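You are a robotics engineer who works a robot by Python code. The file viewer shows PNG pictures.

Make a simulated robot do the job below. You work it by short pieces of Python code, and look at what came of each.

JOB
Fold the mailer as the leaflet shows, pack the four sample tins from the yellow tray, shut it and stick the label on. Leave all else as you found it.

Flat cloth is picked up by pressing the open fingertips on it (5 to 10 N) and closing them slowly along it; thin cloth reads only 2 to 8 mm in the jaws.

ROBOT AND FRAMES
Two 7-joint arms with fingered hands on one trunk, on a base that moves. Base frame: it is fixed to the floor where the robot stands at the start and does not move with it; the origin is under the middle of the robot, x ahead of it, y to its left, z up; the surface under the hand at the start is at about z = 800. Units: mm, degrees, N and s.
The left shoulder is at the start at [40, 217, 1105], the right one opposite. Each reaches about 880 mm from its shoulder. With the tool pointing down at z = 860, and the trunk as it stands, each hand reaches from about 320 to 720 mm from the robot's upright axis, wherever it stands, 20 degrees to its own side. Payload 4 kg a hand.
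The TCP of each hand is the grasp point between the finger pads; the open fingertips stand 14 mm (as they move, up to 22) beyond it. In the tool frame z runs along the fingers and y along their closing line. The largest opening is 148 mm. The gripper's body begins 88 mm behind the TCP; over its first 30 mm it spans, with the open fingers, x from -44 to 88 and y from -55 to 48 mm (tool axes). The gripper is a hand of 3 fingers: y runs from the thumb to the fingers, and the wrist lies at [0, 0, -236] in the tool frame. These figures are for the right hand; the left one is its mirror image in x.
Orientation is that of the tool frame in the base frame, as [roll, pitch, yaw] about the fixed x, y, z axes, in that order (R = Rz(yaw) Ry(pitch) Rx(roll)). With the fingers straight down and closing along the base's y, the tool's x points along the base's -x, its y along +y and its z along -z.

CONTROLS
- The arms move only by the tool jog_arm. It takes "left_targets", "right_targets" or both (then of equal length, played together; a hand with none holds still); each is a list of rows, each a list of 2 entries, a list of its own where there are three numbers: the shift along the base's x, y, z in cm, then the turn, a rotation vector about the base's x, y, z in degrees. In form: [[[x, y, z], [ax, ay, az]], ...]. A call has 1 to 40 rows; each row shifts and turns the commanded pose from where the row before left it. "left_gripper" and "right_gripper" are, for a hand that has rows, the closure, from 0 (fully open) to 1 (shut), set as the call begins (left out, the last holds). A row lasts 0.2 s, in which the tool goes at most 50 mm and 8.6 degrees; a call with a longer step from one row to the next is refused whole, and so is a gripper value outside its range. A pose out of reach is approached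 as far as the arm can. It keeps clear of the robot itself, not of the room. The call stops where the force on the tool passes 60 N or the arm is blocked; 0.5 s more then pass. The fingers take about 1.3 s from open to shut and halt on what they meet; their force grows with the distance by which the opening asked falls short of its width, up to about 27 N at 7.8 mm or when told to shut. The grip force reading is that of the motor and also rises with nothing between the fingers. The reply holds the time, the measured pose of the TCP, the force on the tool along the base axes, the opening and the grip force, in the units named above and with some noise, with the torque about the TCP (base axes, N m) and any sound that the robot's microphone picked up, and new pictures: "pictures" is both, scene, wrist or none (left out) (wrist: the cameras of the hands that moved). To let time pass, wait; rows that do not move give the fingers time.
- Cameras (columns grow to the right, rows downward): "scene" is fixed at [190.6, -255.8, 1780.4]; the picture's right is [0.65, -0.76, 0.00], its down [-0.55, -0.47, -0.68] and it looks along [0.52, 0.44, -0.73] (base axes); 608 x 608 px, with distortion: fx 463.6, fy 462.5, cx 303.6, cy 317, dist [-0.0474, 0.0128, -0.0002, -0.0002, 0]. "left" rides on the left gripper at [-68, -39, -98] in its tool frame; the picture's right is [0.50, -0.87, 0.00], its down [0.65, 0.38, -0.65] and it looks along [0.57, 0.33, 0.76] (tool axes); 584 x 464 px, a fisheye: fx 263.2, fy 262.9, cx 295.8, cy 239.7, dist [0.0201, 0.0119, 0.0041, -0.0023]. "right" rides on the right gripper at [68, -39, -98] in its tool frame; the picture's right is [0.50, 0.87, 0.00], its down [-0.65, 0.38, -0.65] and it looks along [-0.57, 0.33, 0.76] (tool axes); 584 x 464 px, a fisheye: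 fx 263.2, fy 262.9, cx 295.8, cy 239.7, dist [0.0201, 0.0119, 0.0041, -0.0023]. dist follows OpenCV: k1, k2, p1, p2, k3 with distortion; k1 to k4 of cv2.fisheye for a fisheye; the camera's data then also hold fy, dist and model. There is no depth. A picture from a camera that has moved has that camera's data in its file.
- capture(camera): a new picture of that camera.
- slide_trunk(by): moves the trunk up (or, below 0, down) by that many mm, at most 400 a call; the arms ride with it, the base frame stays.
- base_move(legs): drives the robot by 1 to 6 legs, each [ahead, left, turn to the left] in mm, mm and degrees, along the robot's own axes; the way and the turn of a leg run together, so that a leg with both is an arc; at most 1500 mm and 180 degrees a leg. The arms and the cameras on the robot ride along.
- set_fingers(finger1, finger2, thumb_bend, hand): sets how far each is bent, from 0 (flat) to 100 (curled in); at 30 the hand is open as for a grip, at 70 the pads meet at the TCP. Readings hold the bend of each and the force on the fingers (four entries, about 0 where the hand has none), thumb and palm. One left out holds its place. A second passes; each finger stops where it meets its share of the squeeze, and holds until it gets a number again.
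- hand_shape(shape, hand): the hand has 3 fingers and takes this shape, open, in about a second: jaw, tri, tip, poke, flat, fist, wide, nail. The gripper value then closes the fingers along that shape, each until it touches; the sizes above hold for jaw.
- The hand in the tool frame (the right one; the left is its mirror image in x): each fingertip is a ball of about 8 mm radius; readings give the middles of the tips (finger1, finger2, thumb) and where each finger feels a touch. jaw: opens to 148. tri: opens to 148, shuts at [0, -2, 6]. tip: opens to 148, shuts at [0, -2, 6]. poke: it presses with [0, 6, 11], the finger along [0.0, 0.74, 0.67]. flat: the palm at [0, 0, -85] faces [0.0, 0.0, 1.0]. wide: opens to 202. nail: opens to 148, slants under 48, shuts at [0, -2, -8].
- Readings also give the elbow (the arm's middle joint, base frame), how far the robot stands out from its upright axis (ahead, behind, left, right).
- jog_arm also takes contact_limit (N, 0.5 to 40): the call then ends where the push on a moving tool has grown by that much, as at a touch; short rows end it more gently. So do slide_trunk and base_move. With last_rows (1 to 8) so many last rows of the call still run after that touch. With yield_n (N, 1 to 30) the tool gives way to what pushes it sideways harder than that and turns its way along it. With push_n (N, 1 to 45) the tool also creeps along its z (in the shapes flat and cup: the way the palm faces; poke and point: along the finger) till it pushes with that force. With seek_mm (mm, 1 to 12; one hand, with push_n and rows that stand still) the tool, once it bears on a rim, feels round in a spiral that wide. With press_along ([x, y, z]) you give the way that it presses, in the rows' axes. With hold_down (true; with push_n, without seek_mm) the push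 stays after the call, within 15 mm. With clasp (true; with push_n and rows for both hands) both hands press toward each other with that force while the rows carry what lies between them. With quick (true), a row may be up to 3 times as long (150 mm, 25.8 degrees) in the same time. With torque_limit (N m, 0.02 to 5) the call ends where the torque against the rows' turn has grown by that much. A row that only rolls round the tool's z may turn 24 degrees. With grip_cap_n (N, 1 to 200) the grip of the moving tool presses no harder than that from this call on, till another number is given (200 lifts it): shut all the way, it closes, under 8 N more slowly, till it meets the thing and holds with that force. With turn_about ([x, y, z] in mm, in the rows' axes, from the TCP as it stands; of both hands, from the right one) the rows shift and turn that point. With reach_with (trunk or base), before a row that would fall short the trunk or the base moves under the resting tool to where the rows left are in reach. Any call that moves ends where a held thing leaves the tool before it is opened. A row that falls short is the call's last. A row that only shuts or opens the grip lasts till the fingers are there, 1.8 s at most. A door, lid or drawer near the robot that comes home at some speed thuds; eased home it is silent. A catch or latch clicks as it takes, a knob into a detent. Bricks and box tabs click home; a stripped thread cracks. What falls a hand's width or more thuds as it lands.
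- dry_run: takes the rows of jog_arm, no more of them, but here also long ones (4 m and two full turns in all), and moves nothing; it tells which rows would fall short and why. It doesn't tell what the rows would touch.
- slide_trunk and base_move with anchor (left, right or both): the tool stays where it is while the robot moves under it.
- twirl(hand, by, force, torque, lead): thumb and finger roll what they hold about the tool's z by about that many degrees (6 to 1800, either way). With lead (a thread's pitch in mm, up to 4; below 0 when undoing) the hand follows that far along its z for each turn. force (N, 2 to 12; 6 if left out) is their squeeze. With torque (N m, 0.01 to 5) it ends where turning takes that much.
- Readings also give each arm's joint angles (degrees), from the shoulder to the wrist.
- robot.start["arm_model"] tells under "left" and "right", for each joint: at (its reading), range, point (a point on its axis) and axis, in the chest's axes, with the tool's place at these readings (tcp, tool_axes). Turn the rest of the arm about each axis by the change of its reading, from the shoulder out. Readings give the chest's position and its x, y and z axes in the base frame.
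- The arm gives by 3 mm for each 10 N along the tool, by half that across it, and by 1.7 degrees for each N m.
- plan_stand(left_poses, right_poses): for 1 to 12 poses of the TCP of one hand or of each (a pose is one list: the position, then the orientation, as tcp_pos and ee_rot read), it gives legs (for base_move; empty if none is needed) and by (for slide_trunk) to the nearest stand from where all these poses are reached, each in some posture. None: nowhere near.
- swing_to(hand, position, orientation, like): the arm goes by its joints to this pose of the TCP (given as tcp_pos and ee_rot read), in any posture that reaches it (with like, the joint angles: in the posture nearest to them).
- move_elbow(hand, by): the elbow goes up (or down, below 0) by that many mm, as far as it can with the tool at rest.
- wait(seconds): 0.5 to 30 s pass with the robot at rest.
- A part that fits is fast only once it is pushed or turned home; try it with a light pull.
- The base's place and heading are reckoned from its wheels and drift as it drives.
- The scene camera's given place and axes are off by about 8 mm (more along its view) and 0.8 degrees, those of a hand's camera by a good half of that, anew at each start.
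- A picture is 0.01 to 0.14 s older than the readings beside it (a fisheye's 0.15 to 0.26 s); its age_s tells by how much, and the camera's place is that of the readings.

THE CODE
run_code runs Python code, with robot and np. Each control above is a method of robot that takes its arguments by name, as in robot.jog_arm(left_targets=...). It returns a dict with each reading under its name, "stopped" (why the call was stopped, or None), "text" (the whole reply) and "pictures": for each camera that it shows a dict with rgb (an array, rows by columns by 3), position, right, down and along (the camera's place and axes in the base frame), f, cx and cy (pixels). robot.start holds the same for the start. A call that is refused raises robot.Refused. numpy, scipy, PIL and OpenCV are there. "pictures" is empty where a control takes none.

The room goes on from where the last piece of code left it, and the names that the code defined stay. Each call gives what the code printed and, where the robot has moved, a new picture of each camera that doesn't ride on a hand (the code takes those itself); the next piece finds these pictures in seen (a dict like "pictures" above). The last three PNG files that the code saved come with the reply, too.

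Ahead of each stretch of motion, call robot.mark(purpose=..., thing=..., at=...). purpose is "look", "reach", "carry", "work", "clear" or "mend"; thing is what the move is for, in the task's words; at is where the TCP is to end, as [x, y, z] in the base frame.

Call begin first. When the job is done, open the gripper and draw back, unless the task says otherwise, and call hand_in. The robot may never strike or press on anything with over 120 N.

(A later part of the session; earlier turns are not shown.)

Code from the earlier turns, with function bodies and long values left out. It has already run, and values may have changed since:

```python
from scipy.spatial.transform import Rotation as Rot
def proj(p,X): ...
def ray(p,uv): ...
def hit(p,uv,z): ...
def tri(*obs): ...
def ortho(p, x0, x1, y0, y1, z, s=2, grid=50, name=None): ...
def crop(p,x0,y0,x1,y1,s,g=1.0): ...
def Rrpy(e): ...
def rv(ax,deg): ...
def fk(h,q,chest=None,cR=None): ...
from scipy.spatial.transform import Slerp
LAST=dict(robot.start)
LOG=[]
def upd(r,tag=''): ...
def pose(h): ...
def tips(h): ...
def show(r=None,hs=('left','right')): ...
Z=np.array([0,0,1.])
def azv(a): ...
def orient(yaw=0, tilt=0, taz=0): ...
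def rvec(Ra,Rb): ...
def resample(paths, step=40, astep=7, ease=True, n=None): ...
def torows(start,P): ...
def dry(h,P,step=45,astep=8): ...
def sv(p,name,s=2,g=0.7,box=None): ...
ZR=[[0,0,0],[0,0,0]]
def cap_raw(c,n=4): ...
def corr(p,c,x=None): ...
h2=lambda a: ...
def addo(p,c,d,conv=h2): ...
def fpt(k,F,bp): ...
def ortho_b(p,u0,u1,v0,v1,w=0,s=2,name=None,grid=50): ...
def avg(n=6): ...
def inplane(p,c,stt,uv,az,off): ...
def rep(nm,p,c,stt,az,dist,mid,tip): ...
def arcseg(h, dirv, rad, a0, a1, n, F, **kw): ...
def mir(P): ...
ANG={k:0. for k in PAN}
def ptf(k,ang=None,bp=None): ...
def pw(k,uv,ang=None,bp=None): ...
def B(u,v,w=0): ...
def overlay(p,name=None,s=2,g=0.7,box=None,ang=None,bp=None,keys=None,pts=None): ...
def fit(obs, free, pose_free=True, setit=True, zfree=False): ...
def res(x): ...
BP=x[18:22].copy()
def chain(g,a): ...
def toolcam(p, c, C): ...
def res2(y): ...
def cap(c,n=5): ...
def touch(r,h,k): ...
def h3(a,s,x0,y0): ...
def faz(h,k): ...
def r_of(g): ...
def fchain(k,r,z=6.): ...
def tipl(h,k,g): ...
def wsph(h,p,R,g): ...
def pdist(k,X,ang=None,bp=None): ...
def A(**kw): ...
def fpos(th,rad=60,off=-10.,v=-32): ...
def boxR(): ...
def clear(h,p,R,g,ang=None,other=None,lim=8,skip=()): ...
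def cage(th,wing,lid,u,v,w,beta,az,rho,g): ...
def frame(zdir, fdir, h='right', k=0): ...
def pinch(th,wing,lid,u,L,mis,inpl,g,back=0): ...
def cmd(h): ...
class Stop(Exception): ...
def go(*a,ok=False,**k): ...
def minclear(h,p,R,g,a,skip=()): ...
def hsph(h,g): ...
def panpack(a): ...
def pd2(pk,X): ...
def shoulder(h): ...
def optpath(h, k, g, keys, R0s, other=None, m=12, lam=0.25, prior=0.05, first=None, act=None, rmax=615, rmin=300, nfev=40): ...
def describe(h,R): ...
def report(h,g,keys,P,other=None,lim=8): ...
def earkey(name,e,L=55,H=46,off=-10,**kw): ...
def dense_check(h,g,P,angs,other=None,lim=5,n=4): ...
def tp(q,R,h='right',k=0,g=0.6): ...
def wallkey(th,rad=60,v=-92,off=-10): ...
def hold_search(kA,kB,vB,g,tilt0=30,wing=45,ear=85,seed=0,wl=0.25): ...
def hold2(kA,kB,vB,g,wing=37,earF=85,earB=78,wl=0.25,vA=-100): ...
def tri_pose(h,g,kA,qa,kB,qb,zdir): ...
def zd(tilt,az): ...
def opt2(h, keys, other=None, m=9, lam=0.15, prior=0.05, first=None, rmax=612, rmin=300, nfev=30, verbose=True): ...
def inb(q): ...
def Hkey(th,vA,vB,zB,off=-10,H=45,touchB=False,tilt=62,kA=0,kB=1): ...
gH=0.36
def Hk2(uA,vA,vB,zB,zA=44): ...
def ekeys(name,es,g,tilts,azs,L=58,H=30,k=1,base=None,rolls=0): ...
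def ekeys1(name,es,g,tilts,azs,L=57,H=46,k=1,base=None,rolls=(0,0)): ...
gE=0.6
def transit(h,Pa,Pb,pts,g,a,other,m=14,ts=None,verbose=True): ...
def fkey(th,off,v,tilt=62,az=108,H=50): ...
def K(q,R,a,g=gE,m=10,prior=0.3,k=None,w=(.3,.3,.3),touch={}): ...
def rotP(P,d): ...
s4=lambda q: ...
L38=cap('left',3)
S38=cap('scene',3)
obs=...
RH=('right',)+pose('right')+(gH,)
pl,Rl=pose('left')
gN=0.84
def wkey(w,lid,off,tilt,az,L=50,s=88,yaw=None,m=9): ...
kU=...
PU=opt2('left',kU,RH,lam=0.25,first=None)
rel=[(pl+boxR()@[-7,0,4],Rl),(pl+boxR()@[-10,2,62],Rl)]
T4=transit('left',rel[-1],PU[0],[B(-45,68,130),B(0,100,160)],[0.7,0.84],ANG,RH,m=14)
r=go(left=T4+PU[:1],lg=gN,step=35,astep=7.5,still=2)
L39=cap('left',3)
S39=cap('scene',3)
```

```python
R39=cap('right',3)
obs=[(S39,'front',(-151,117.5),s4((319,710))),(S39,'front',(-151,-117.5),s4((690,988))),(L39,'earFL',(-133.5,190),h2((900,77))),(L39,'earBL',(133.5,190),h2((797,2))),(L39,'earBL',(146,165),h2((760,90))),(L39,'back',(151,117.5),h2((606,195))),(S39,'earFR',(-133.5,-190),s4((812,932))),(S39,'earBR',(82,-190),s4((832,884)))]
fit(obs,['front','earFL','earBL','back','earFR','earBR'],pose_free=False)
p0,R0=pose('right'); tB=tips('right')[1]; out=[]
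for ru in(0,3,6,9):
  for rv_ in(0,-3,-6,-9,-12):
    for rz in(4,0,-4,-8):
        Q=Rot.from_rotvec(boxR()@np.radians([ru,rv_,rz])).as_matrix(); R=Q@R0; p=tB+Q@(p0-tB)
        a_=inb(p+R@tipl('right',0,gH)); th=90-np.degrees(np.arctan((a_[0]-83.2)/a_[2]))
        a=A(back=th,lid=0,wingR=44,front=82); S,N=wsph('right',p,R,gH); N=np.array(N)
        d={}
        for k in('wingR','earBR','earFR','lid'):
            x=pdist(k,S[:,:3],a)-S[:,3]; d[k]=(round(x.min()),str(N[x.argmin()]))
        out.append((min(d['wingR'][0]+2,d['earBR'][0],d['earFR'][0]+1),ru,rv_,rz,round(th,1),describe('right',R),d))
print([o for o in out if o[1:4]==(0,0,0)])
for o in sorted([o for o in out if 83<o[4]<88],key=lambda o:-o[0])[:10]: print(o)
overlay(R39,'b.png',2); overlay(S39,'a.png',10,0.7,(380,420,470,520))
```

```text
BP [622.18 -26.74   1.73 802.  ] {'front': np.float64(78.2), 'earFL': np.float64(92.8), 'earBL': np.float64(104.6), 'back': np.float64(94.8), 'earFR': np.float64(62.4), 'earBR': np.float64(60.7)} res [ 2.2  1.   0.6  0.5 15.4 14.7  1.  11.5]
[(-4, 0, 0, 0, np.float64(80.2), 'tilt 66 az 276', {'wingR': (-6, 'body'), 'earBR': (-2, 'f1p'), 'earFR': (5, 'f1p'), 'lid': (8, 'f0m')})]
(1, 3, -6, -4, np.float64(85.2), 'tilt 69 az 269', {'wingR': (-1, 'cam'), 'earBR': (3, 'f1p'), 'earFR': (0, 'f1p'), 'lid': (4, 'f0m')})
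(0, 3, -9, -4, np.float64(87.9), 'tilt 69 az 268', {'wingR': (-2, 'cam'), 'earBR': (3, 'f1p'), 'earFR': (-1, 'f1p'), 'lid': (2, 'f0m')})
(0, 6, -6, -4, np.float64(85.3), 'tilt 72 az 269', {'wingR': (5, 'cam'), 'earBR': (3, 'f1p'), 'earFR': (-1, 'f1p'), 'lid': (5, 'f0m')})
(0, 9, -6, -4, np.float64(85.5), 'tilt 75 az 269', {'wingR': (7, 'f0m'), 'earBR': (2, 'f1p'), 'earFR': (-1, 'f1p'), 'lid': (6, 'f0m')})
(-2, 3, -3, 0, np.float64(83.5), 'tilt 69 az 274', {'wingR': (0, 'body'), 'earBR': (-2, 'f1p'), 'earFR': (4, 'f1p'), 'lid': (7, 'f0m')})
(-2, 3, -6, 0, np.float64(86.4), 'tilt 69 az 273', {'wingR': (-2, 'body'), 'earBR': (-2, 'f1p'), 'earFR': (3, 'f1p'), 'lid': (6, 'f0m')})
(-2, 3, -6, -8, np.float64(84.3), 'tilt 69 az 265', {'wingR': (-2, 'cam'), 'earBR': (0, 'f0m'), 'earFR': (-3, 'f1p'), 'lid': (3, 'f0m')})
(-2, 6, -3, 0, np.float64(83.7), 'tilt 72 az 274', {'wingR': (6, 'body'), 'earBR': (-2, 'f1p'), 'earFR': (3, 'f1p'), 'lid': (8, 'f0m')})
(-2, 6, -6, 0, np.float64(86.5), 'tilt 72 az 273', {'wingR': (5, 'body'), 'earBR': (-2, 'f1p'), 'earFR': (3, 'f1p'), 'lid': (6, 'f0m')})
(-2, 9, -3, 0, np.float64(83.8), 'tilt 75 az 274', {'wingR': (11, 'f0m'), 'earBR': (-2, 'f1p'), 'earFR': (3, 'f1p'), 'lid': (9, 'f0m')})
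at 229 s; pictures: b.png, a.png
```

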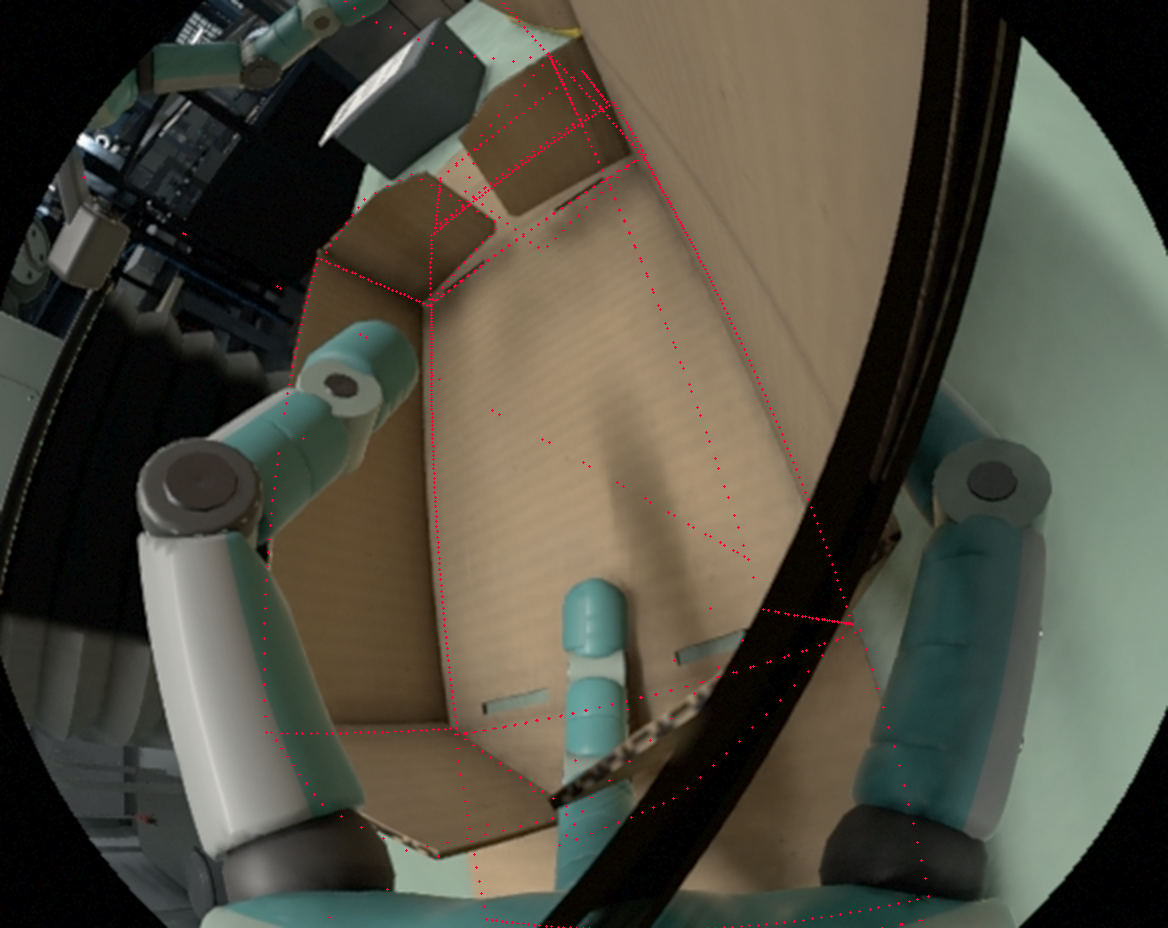

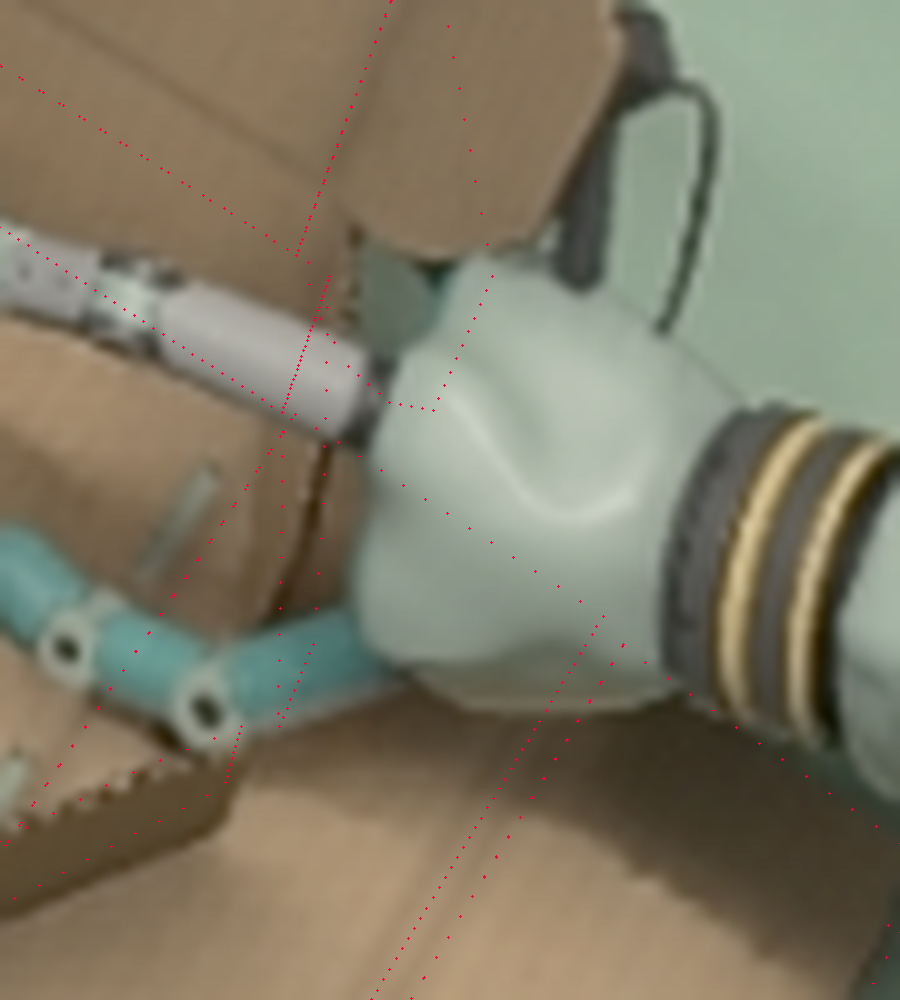

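```python
ANG.update(back=81,earBL=98,earBR=72,earFL=90,front=80)
w=boxR()@np.array([4.5,-4.5,-2.0])/3
robot.mark(purpose='mend',thing='back wall of the mailer (re-seat the hold)',at=(p0+[-3,-3,0]).round().tolist())
r=upd(robot.jog_arm(right_targets=[[[0,0,0],w.round(3).tolist()]]*3+[ZR]*4,turn_about=(tB-p0).round(1).tolist(),push_n=22,press_along=[0,0,-1],hold_down=True)); show(r,('right',)); touch(r,'right',0); touch(r,'right',1)
print([inb(t).round(1) for t in tips('right')],describe('right',pose('right')[1]))
L40=cap('left',3);S40=cap('scene',3)
ANG.update(back=85,lid=-1)
overlay(S40,'a.png',4,0.7,(200,260,490,550));overlay(L40,'c.png',2)
```

```text
stopped: None | clock 231.5
right p [657.2, -105.6, 860.4] rot [-112.6, -27.0, 13.3] F [1.2, 3.5, 23.1] T [-0.35, 0.66, -0.07] w 94.0 gf 0.0 ff [1.2, 23.8, 0.0, 0.0, 0.0, 0.1]
   tips [[709.6, -98.3, 857.7], [629.9, -118.2, 811.1], [629.8, -84.4, 903.8]] q [44.0, 46.1, -47.9, 94.5, -77.1, 73.8, -120.2] bend [46.0, 44.0, 45.0]
   > left_mean force: [-0.55, 0.03, -0.02]
   > right_mean force: [3.36, 3.1, 25.51]
   > right_still pressing with: 22
   > right_touch: [[39.3, 21.5, 5.8], [-51.9, 37.6, 8.6], -]
   > right joints allow a turn about the tool's z of: [350.0, -50.0]
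touch [701.7  -98.07 858.57] off [-7.89  0.27  0.86]
touch [ 630.49 -118.6   802.96] off [ 0.56 -0.39 -8.16]
[array([ 85.2, -74.2,  55.7]), array([  5. , -91.7,   9.1]), array([  5.9, -57.9, 101.8])] tilt 70 az 273
at 231 s; pictures: scene, a.png, c.png
```

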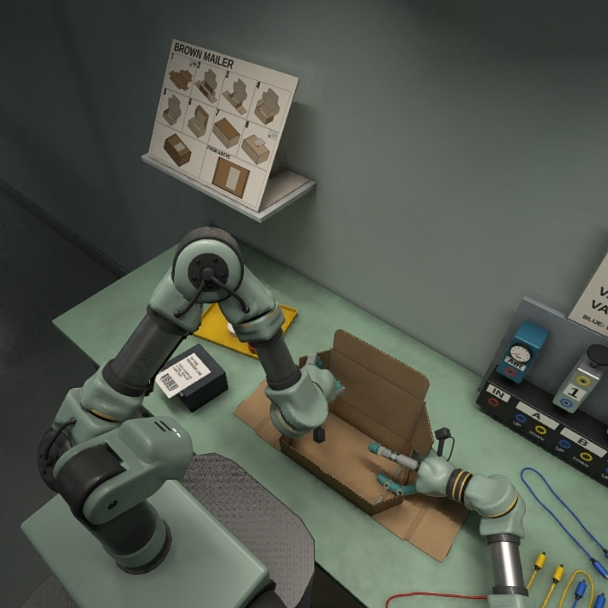

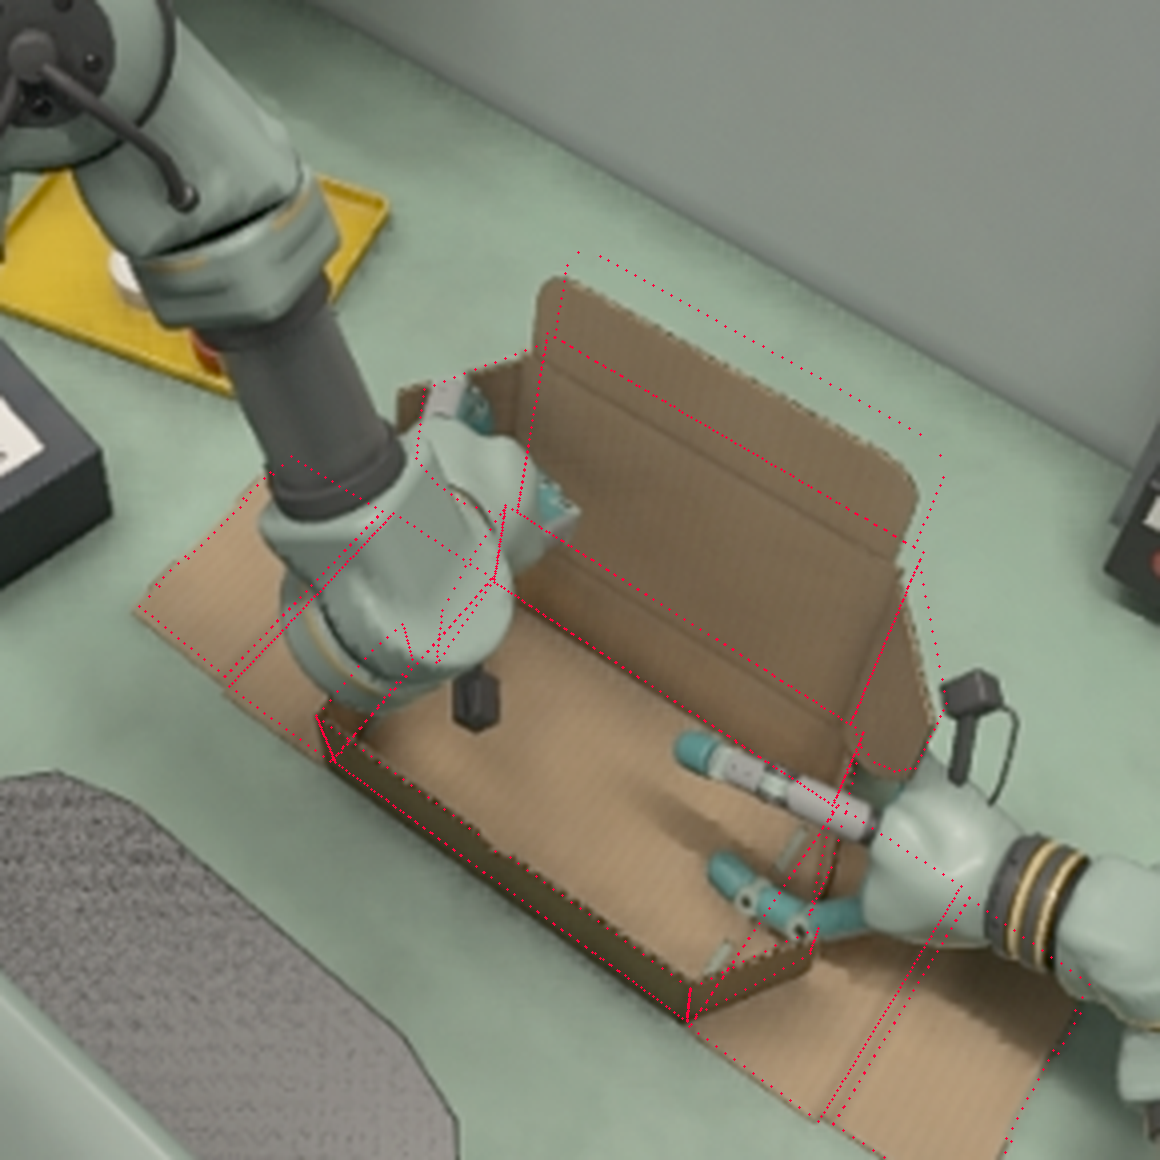

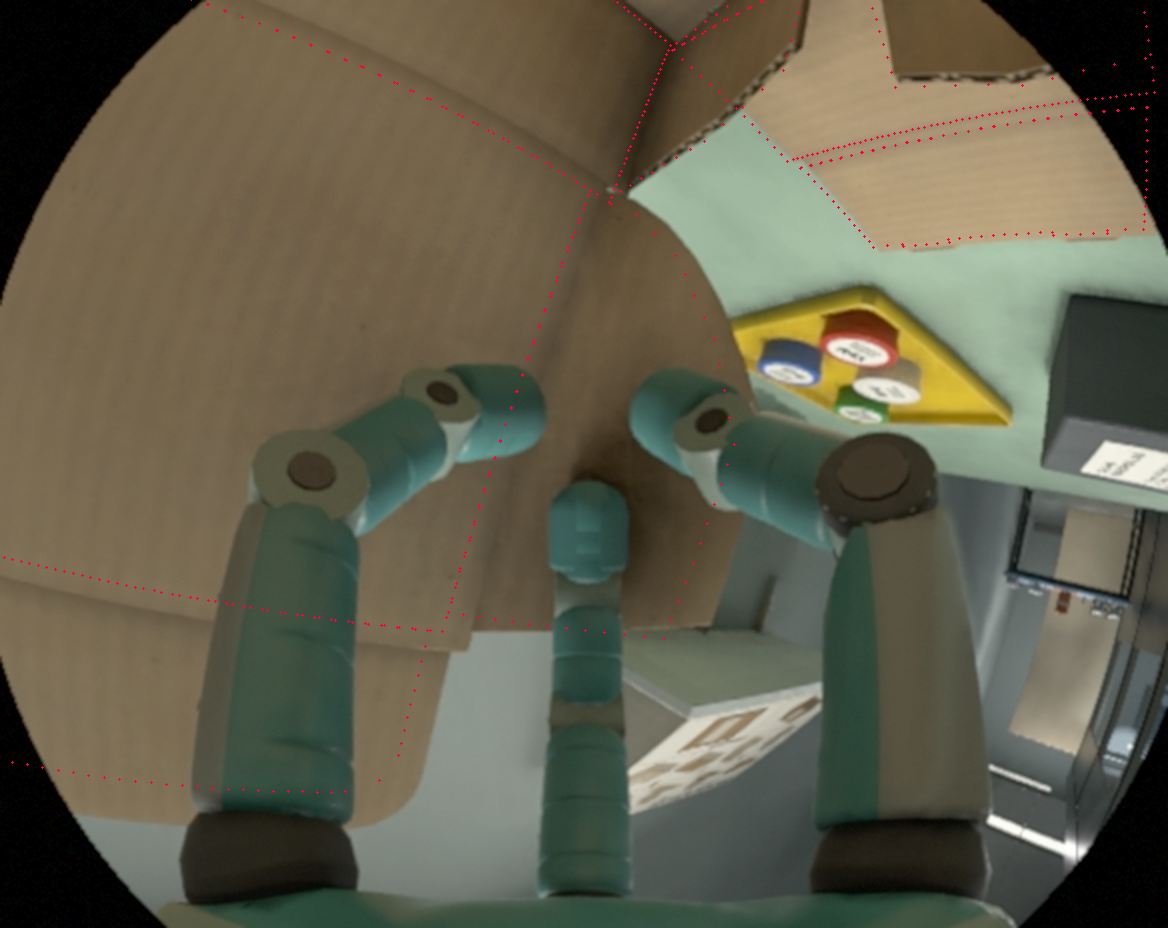

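```python
obs=[(S40,'lid',(300,109.5),s4((527,356))),(S40,'lid',(300,-109.5),s4((900,568))),(L40,'back',(151,117.5),h2((628,190))),(L40,'lid',(300,109.5),h2((468,650))),(L40,'wingL',(272,175),h2((710,626))),(S40,'wingL',(272,175),s4((398,390))),(S40,'wingR',(272,-175),s4((937,720)))]
fit(obs,['back','lid','wingL','wingR'],pose_free=False)
RH=('right',)+pose('right')+(gH,)
def wkey(w,lid,off,tilt,az,L=50,s=90,yaw=None,m=9,back=88):
    a=A(wingL=w,lid=lid,back=back); q=pw('wingL',(151+s,109.5+L,off),a); R=frame(zd(tilt,az),azv(az+180 if yaw is None else yaw)+Z*0.3,'left',1); Rp,_=ptf('wingL',a)
    return dict(a=a,g=gN,t=[(1,q,np.diag([0.5,1.0,2.5])@Rp.T)],touch={'wingL':[1]},init=tp(q,R,'left',1,gN),prior=0.15,m=m)
kU=[wkey(50,1,8,48,203,yaw=50,L=42),wkey(32,0,8,46,195,yaw=45),wkey(8,-2,8,44,183,yaw=40),wkey(-16,-3,8,42,170,yaw=35),wkey(-38,-4,8,40,158,yaw=30,back=87)]
PU=opt2('left',kU,RH,lam=0.25,first=pose('left')[1])
print(dry('left',PU))
robot.mark(purpose='mend',thing='left lid wing (flatten it again)',at=PU[-1][0].round().tolist())
r=go(left=PU,step=7,astep=3.5,still=4,contact_limit=5,ok=True); show(r); touch(r,'left',1)
L41=cap('left',3);S41=cap('scene',3)
overlay(S41,'a.png',4,0.7,(200,260,490,550),ang=kU[-1]['a']);overlay(L41,'c.png',2,ang=kU[-1]['a'])
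```

```text
BP [622.18 -26.74   1.73 802.  ] {'back': np.float64(92.6), 'lid': np.float64(-4.9), 'wingL': np.float64(36.4), 'wingR': np.float64(43.0)} res [0.5 2.6 2.  4.5 3.1 1.6 3. ]
cost 44.0
tilt 57 az 206 tips [[42, 101, 147], [42, 130, 166], [23, 128, 138]] wr [ 473    4 1085] ['wingL/f1T 0']
tilt 55 az 199 tips [[45, 118, 149], [48, 148, 167], [28, 146, 139]] wr [ 470   47 1091] ['wingL/f1T 0']
tilt 50 az 187 tips [[60, 128, 152], [69, 158, 166], [47, 157, 140]] wr [ 493   99 1111] ['wingL/f1T 0']
tilt 46 az 168 tips [[74, 132, 154], [92, 160, 165], [68, 163, 140]] wr [ 526  163 1123] ['wingL/f1T 0']
tilt 42 az 148 tips [[89, 133, 153], [114, 154, 162], [90, 164, 139]] wr [ 579  213 1133] ['wingL/f1T 1']
every row is in reach
left fingertips at the last pose, as now bent (base frame): [[706.0, 108.0, 956.0], [731.0, 130.0, 964.0], [707.0, 139.0, 941.0]]
stopped: None | clock 237.6
left p [712.0, 128.8, 957.3] rot [139.8, -13.8, 41.2] F [-0.3, 0.2, 0.3] T [-0.02, 0.01, 0.04] w 24.7 gf 0.1 ff [0.0, 1.3, 0.1, 0.1, 0.0, 0.1]
   tips [[707.4, 108.8, 955.5], [732.4, 132.5, 963.5], [707.7, 140.1, 939.9]] q [128.5, 39.4, -135.5, 125.2, -132.0, 38.2, -139.0] bend [64.0, 63.0, 64.0]
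right p [658.0, -105.3, 858.7] rot [-113.2, -27.4, 13.3] F [4.4, 0.2, 21.8] T [-0.47, 0.51, -0.06] w 96.2 gf 0.0 ff [3.9, 19.5, 0.0, 0.1, 0.1, 0.0]
   tips [[713.4, -97.8, 857.0], [630.0, -117.4, 811.3], [630.3, -83.6, 901.7]] q [44.0, 46.4, -47.7, 95.0, -77.4, 73.5, -119.9] bend [45.0, 44.0, 44.0]
   > left_mean force: [-1.04, 0.45, 0.01]
   > left_touch: [-, [21.3, 17.3, 12.0], -]
   > right_mean force: [4.76, 1.14, 21.48]
   > right_still pressing with: 22
   > right_touch: [[42.6, 23.9, 6.1], [-60.7, 39.6, -10.9], -]
   > left joints allow a turn about the tool's z of: [50.0, -360.0]
touch [741.01 126.34 964.32] off [ 8.58 -6.19  0.79]
at 238 s; pictures: scene, a.png, c.png
```

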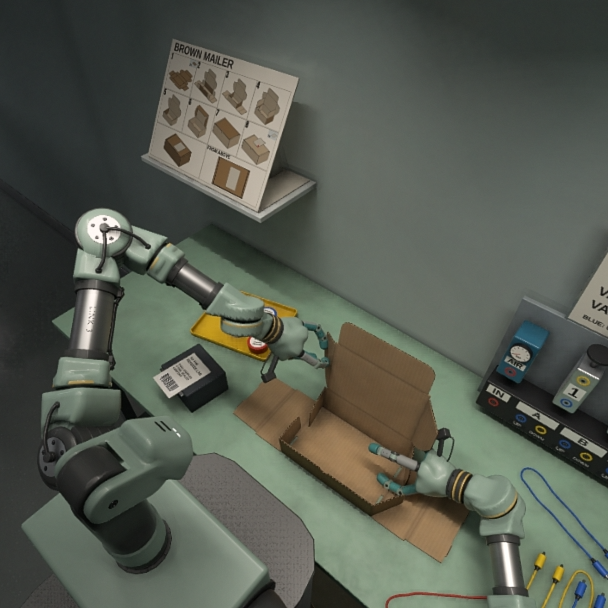

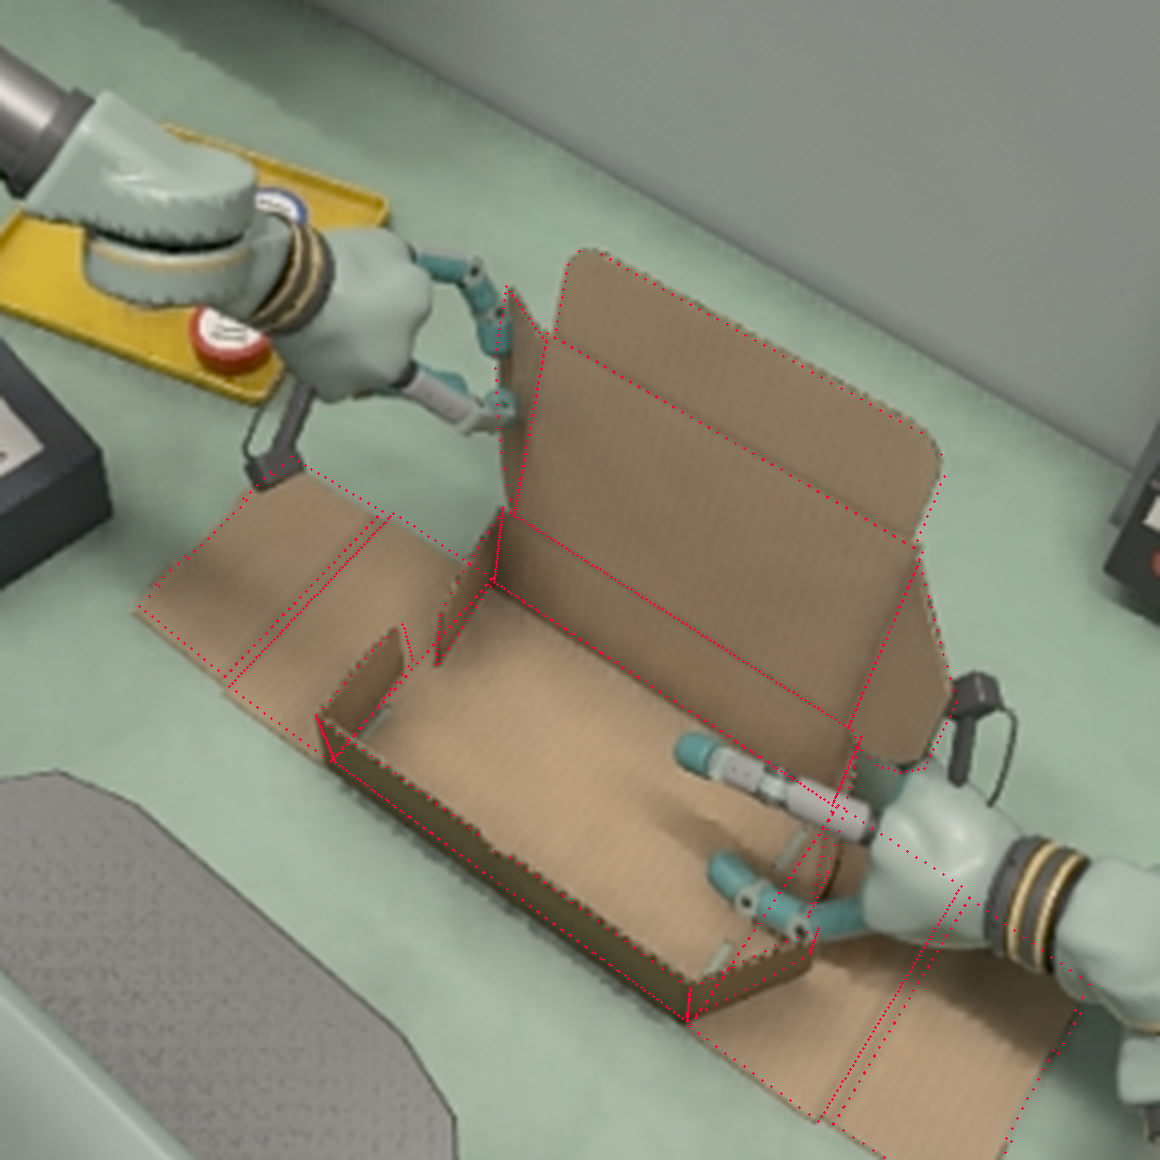

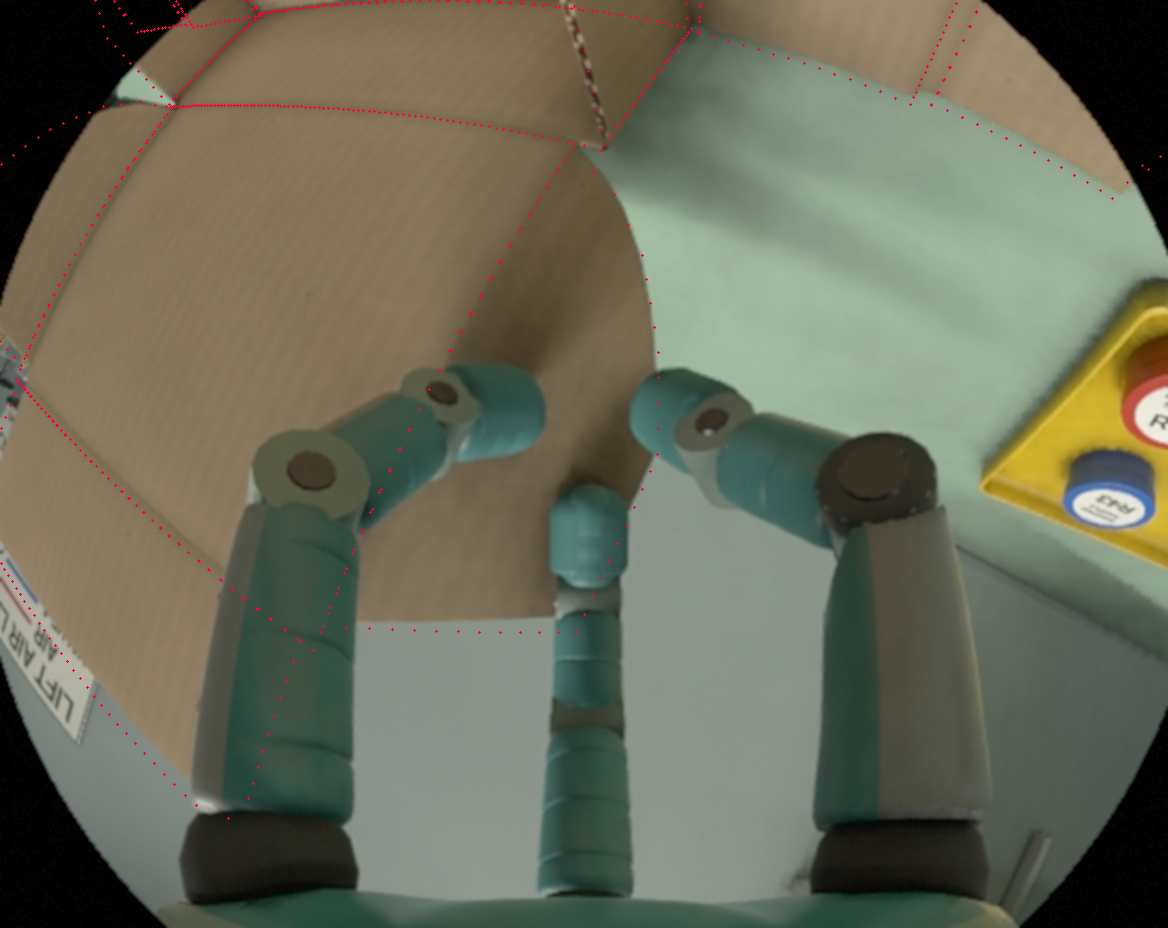

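```python
ANG.update(back=87,lid=0,wingL=0,wingR=42,front=80,earFL=90,earBL=98)
for i,(t,d) in enumerate(LOG):
    if 'right_bend' in d and d['right_bend'][0]>=62 and d.get('right_touch') and d['right_touch'][0] is not None and d['clock']<165:
        R=Rrpy(d['right_ee_rot']); p=np.array(d['right_tcp_pos']); tt=p+R@np.array(d['right_fingertips'][0])
        print(i,d['clock'],tt.round(1),d['right_force'],d['right_touch'][0],describe('right',R))
```

```text
5 11.3 [443.5 -59.3 808.9] [-1.3, -1.0, 2.6] [39.9, 23.3, -6.9] tilt 20 az 180
6 13.7 [445.1 -58.9 808.2] [-1.0, -0.5, 4.2] [20.2, 12.2, -0.6] tilt 10 az 176
7 15.2 [453.5 -57.2 806.5] [-0.7, 0.0, 3.0] [21.3, 12.5, -0.5] tilt 9 az 176
8 16.6 [456.9 -59.4 806.7] [-3.8, 0.2, 3.0] [17.7, 10.5, -1.6] tilt 9 az 177
9 17.2 [456.8 -59.7 807.5] [-3.4, -1.1, 2.9] [16.8, 11.0, -0.6] tilt 9 az 176
10 17.7 [457.  -59.2 807.3] [-4.4, -0.7, 3.1] [16.7, 10.3, -1.3] tilt 9 az 176
11 18.2 [456.8 -59.3 807.3] [-5.0, -1.4, 2.3] [16.3, 10.7, -0.5] tilt 9 az 176
12 18.8 [457.1 -59.2 807.1] [-5.9, -2.0, 1.4] [15.9, 10.4, -1.8] tilt 9 az 176
13 19.3 [457.1 -59.3 806.9] [-5.7, -1.1, 2.5] [15.9, 10.8, -1.3] tilt 9 az 176
14 19.8 [457.1 -59.3 806.8] [-6.0, -1.7, 2.6] [15.8, 11.1, -1.3] tilt 9 az 176
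15 20.3 [457.  -59.6 806.7] [-5.8, -2.1, 2.9] [15.8, 11.5, -1.4] tilt 9 az 176
16 20.8 [457.  -59.6 806.7] [-6.3, -2.6, 1.5] [15.3, 10.6, -0.5] tilt 9 az 176
17 21.3 [457.  -59.6 806.7] [-6.5, -1.2, 2.6] [16.4, 10.4, -1.5] tilt 9 az 176
18 22.9 [457.8 -58.8 810.2] [-3.8, -1.6, -0.3] [14.9, 11.8, 0.2] tilt 9 az 178
23 31.9 [448.9  11.3 808.7] [0.8, 1.5, 5.5] [21.1, 10.8, 14.6] tilt 18 az 213
24 34.1 [462.1  11.  807.2] [-12.5, -1.3, 7.3] [19.7, 7.6, 15.3] tilt 17 az 214
26 36.9 [469.7  17.7 837.7] [-7.7, -0.6, -2.3] [13.0, 15.9, 14.2] tilt 18 az 213
30 43.7 [496.5 -59.  821.4] [-0.5, -0.2, 0.5] [10.3, 5.5, -2.0] tilt 20 az 180
32 48.0 [574.1 -57.3 865.3] [-2.8, 0.3, 1.2] [17.0, 15.0, 14.4] tilt 20 az 181
52 90.2 [ 835.8 -208.4  808.8] [0.5, -0.3, 3.8] [13.7, 9.7, 13.9] tilt 18 az 233
53 92.2 [ 838.4 -199.1  807.8] [-0.2, -2.5, 3.2] [15.5, 13.4, 14.7] tilt 18 az 233
54 93.4 [ 840.  -197.2  807.2] [-0.8, -6.8, 6.2] [16.8, 12.0, 15.0] tilt 18 az 233
55 94.8 [ 838.7 -194.8  821.9] [1.8, -5.3, -0.3] [15.3, 13.1, 15.2] tilt 18 az 233
59 101.1 [ 846.1 -195.1  807. ] [-1.4, -3.7, 5.2] [16.5, 10.2, 10.3] tilt 27 az 235
60 101.8 [ 845.7 -195.5  806.4] [0.6, -5.4, 5.6] [17.0, 10.5, 11.1] tilt 27 az 234
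61 103.2 [ 844.6 -190.4  824.4] [1.5, -6.0, 0.8] [16.2, 12.6, 10.5] tilt 27 az 234
62 104.7 [ 845.  -174.1  852.4] [-0.1, -8.2, 5.9] [10.4, 11.7, 10.8] tilt 27 az 234
63 105.9 [ 843.9 -160.1  862.8] [1.3, -3.3, 4.0] [11.0, 12.5, 10.0] tilt 27 az 234
68 117.0 [ 835.2 -163.5  827.2] [1.8, -0.5, -0.1] [5.0, 2.2, 5.5] tilt 44 az 249
69 119.2 [ 797.5 -162.1  898.5] [1.4, 2.9, -2.2] [5.3, 2.9, 6.1] tilt 66 az 237
70 121.7 [ 727.1 -165.5  942.1] [1.5, 1.0, -2.4] [5.2, 4.2, 6.2] tilt 83 az 237
71 123.7 [ 795.2 -164.9  903.1] [1.8, 0.9, 0.7] [5.6, 3.0, 6.0] tilt 67 az 239
72 124.8 [ 797.5 -166.3  901.3] [-0.3, 0.0, -1.3] [5.2, 3.1, 5.5] tilt 67 az 239
73 127.0 [ 796.6 -164.8  902. ] [0.0, 0.0, -0.6] [5.0, 2.2, 5.4] tilt 67 az 239
74 130.8 [ 796.4 -164.1  902.2] [-0.7, -0.4, -0.8] [4.5, 2.9, 5.8] tilt 67 az 239
75 132.5 [ 796.  -164.9  901.6] [-0.2, -0.2, -0.4] [4.1, 2.8, 6.0] tilt 67 az 239
76 136.0 [ 652.  -167.4  941.3] [0.3, -1.2, 3.1] [6.5, 2.8, 6.9] tilt 91 az 241
77 138.1 [ 599.5 -170.7  918.8] [2.3, 1.3, 0.1] [6.8, 2.7, 6.6] tilt 88 az 244
78 140.0 [ 564.3 -174.5  884.6] [2.9, 2.6, 0.6] [6.8, 3.5, 6.9] tilt 83 az 237
79 144.0 [ 563.9 -174.5  884.5] [1.5, 2.4, 1.0] [4.3, 3.0, 7.3] tilt 83 az 237
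80 146.6 [ 679.3 -172.6  945.6] [0.2, 0.8, -1.8] [5.3, 2.9, 5.9] tilt 84 az 235
at 238 s; pictures: none, as the robot has not moved
```

```python
RH=('right',)+pose('right')+(gH,)
azN=90+BP[2]-35; RN=orient(azN-150,22,azN)
print('finger2 dir',(RN@tipl('left',1,gN)).round())
PN=tp(B(5,288,16),RN,'left',1,gN)
pl,Rl=pose('left'); sl=Slerp([0,1],Rot.from_matrix([Rl,RN]))
path=[tp(B(92,166,160),sl(0.08).as_matrix(),'left',1,gN),tp(B(66,186,145),sl(0.25).as_matrix(),'left',1,gN),tp(B(35,245,85),sl(0.65).as_matrix(),'left',1,gN),tp(B(8,286,32),sl(0.97).as_matrix(),'left',1,gN),PN]
dense_check('left',gN,[(pl,Rl)]+path,[A(wingL=-38),A(wingL=-10)]+[A(wingL=8)]*4,RH,10)
print(dry('left',path))
r=upd(robot.wait(seconds=1.5)); print(LAST['left_finger forces'])
robot.mark(purpose='reach',thing='edge of the left side panel of the mailer',at=PN[0].round().tolist())
r=go(left=path,step=30,astep=7,still=2); show(r)
L42=cap('left',3);S42=cap('scene',3)
overlay(S42,'a.png',4,0.7,(200,260,490,550));overlay(L42,'c.png',2)
```

```text
finger2 dir [  9.  14. -13.]
{'0:wingL/f1m': -9.0, '0:wingL/f1d': -9.0, '1:wingL/f1d': -7.0, '1:wingL/f1T': 1.0, '4:TRAY/f1m': 7.0}
every row is in reach
left fingertips at the last pose, as now bent (base frame): [[617.0, 228.0, 829.0], [618.0, 262.0, 818.0], [589.0, 247.0, 830.0]]
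[0.0, 1.0, 0.1, 0.1, 0.0, 0.0]
stopped: None | clock 243.3
left p [609.7, 247.0, 831.2] rot [-168.6, 19.2, 88.7] F [-0.6, -0.4, 0.2] T [-0.02, -0.03, -0.03] w 24.2 gf 0.1 ff [0.0, 0.0, 0.1, 0.1, 0.0, 0.0]
   tips [[618.5, 228.5, 829.0], [619.0, 260.3, 819.0], [588.6, 246.6, 829.1]] q [106.1, 52.4, -123.2, 103.6, -82.3, 75.9, -167.0] bend [64.0, 64.0, 64.0]
right p [656.3, -106.4, 856.1] rot [-113.6, -27.1, 13.9] F [3.1, 0.5, 21.6] T [-0.65, 0.58, 0.03] w 94.5 gf 0.0 ff [1.2, 22.0, 0.0, 0.0, 0.0, 0.0]
   tips [[710.5, -98.5, 852.8], [628.9, -118.7, 809.9], [628.6, -84.6, 899.1]] q [44.3, 46.4, -48.0, 94.9, -77.5, 74.0, -119.9] bend [44.0, 45.0, 45.0]
   > left_mean force: [0.08, 0.02, -0.06]
   > right_mean force: [2.62, 0.64, 22.06]
   > right_still pressing with: 22
   > right_touch: [[42.9, 23.7, 6.1], [-59.3, 38.7, -10.9], -]
   > left joints allow a turn about the tool's z of: [0.0, -340.0]
at 243 s; pictures: scene, a.png, c.png
```

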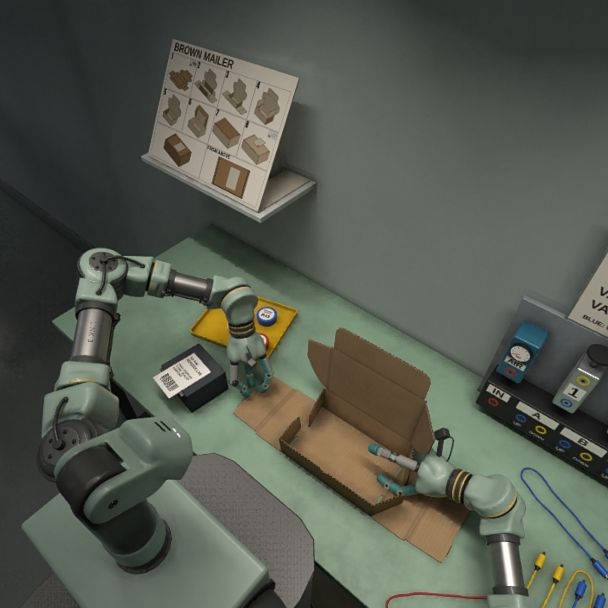

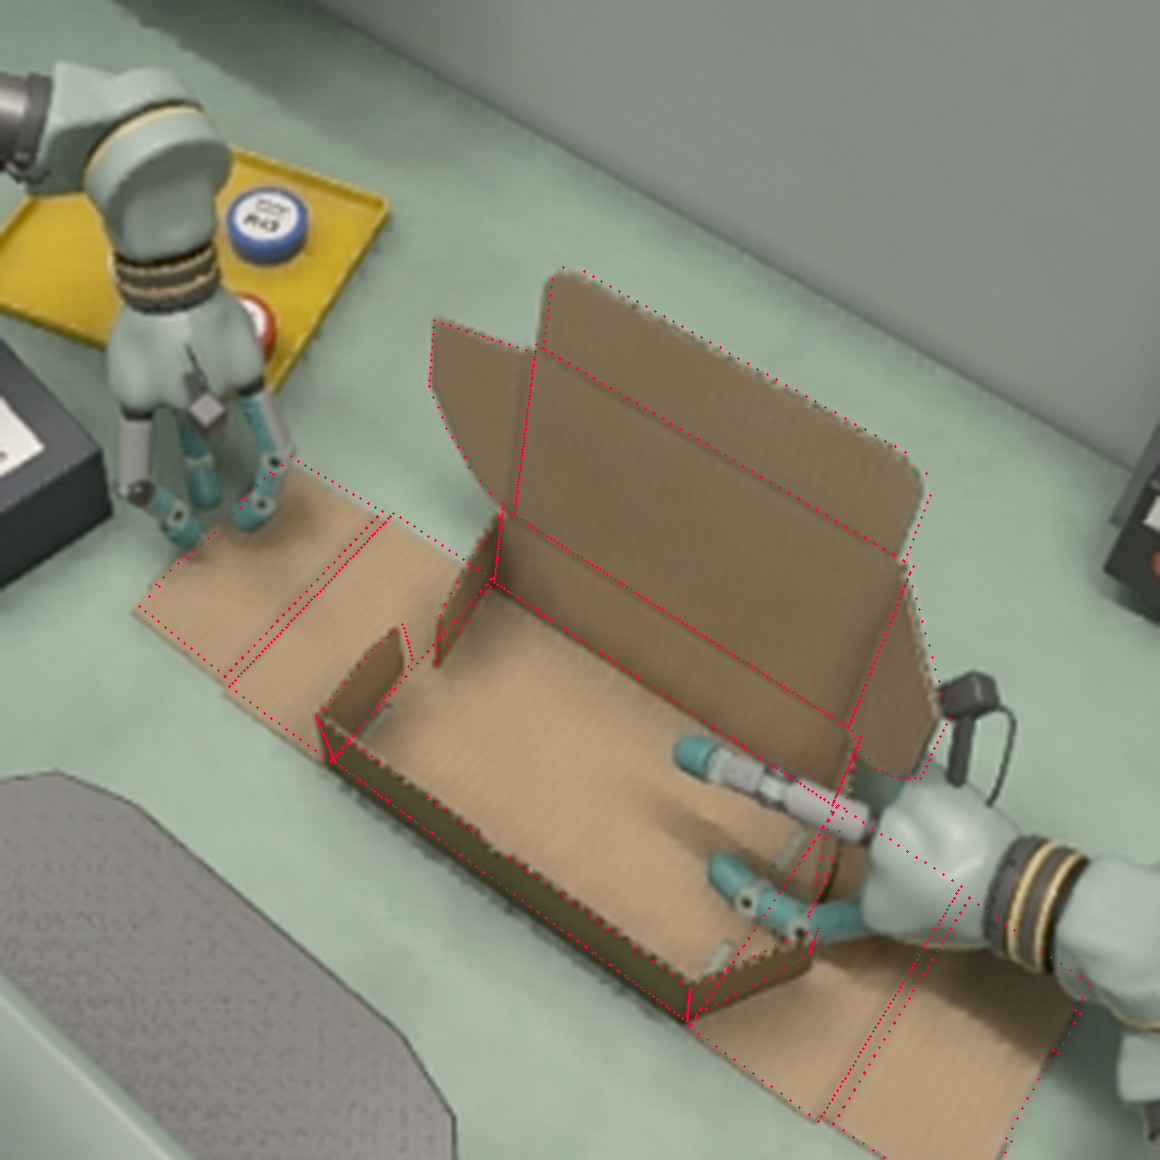

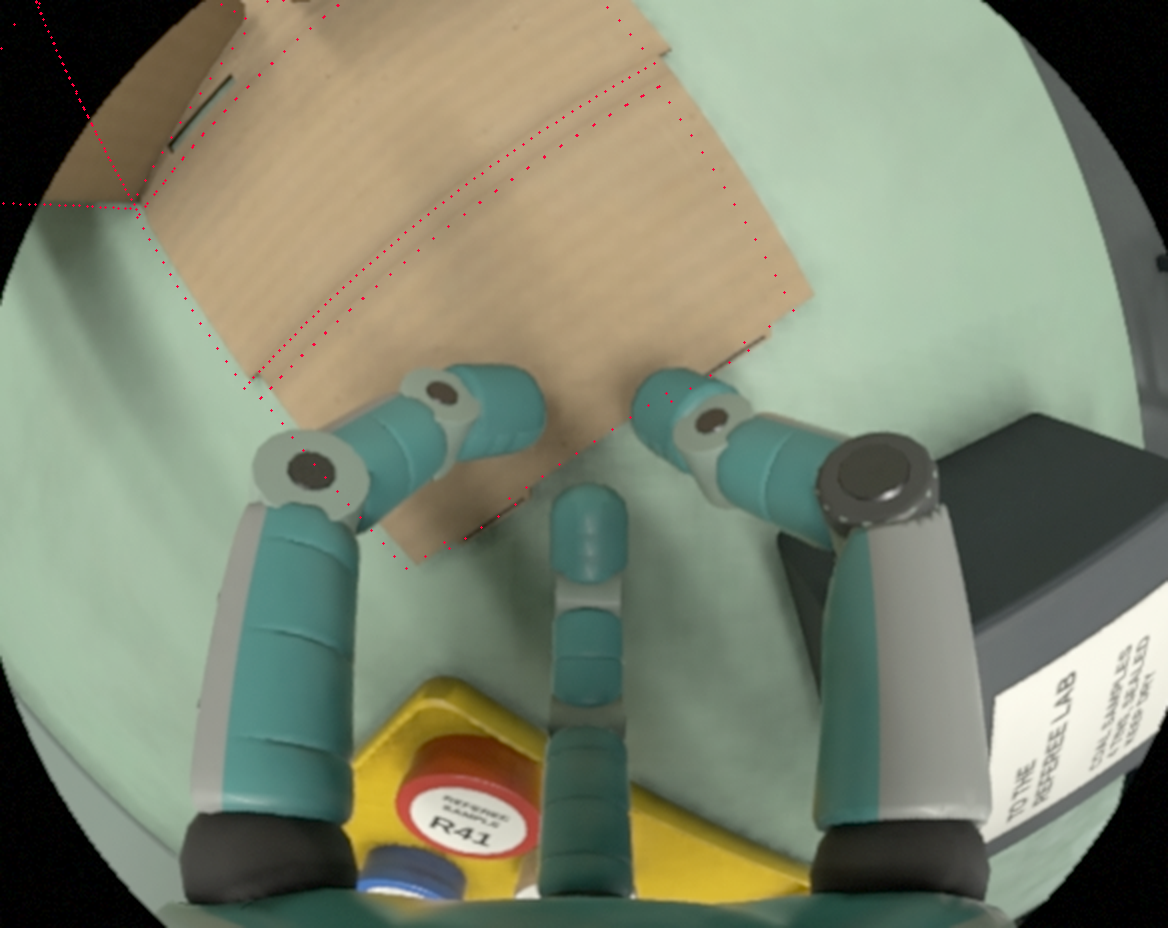

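```python
obs=[(L42,'inL',(-70.2,275),h2((814,294))),(L42,'inL',(70.2,275),h2((417,565))),(L42,'outL',(-77,196.5),h2((670,49))),(L42,'outL',(77,196.5),h2((250,379))),(L42,'base',(75.5,120),h2((146,204))),(S42,'outR',(-77,-196.5),s4((815,1120))),(S42,'base',(-75.5,-120),s4((688,1020)))]
fit(obs,[])
dv=boxR()@np.array([0,-1.,0])
def st(r,h='left',k=1):
    t=tips(h)[k]; print('t %.1f'%LAST['clock'],'tip',inb(t).round(1),'F',(boxR().T@np.array(LAST[h+'_force'])).round(1),'ff',LAST[h+'_finger forces'][:5],'touch',(r.get(h+'_touch') or [None]*3)[k],r['stopped'])
robot.mark(purpose='work',thing='left side panel of the mailer (get the nail under its edge)',at=(pose('left')[0]+dv*13-Z*11).round().tolist())
row=lambda d:[(np.array(d)/10).round(4).tolist(),[0,0,0]]
r=upd(robot.jog_arm(left_targets=[row([0,0,-5]),row(dv*1-Z*4),row(dv*2),row(dv*3),row(dv*3),row(dv*2),ZR],push_n=3.5,press_along=[0,0,-1])); st(r)
for i in range(4):
    if (np.array(LAST['left_force'])@-dv)>4.0: break
    r=upd(robot.jog_arm(left_targets=[row(dv*2),ZR],push_n=3.5,press_along=[0,0,-1])); st(r)
show(None,('right',))
L43=cap('left',3);S43=cap('scene',3)
overlay(S43,'a.png',4,0.7,(200,260,490,550));overlay(L43,'c.png',2)
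```

```text
BP [618.81 -27.1    2.36 802.  ] {} res [2.2 2.5 0.9 2.3 0.6 1.1 2.1]
t 245.5 tip [ 10.6 280.9   3.7] F [-0.   6.7  6.8] ff [0.0, 13.0, 0.1, 0.1, 0.0] touch [15.6, 9.7, 13.7] None
right p [656.5, -106.2, 856.5] rot [-113.6, -27.2, 13.9] F [3.2, -0.5, 21.8] T [-0.6, 0.56, 0.04] w 94.7 gf 0.0 ff [0.6, 22.3, 0.0, 0.0, 0.0, 0.1]
   tips [[710.7, -98.3, 853.3], [629.2, -118.4, 810.3], [628.7, -84.5, 899.4]] q [44.3, 46.4, -48.0, 94.8, -77.5, 73.9, -120.1] bend [45.0, 45.0, 45.0]
at 245 s; pictures: scene, a.png, c.png
```

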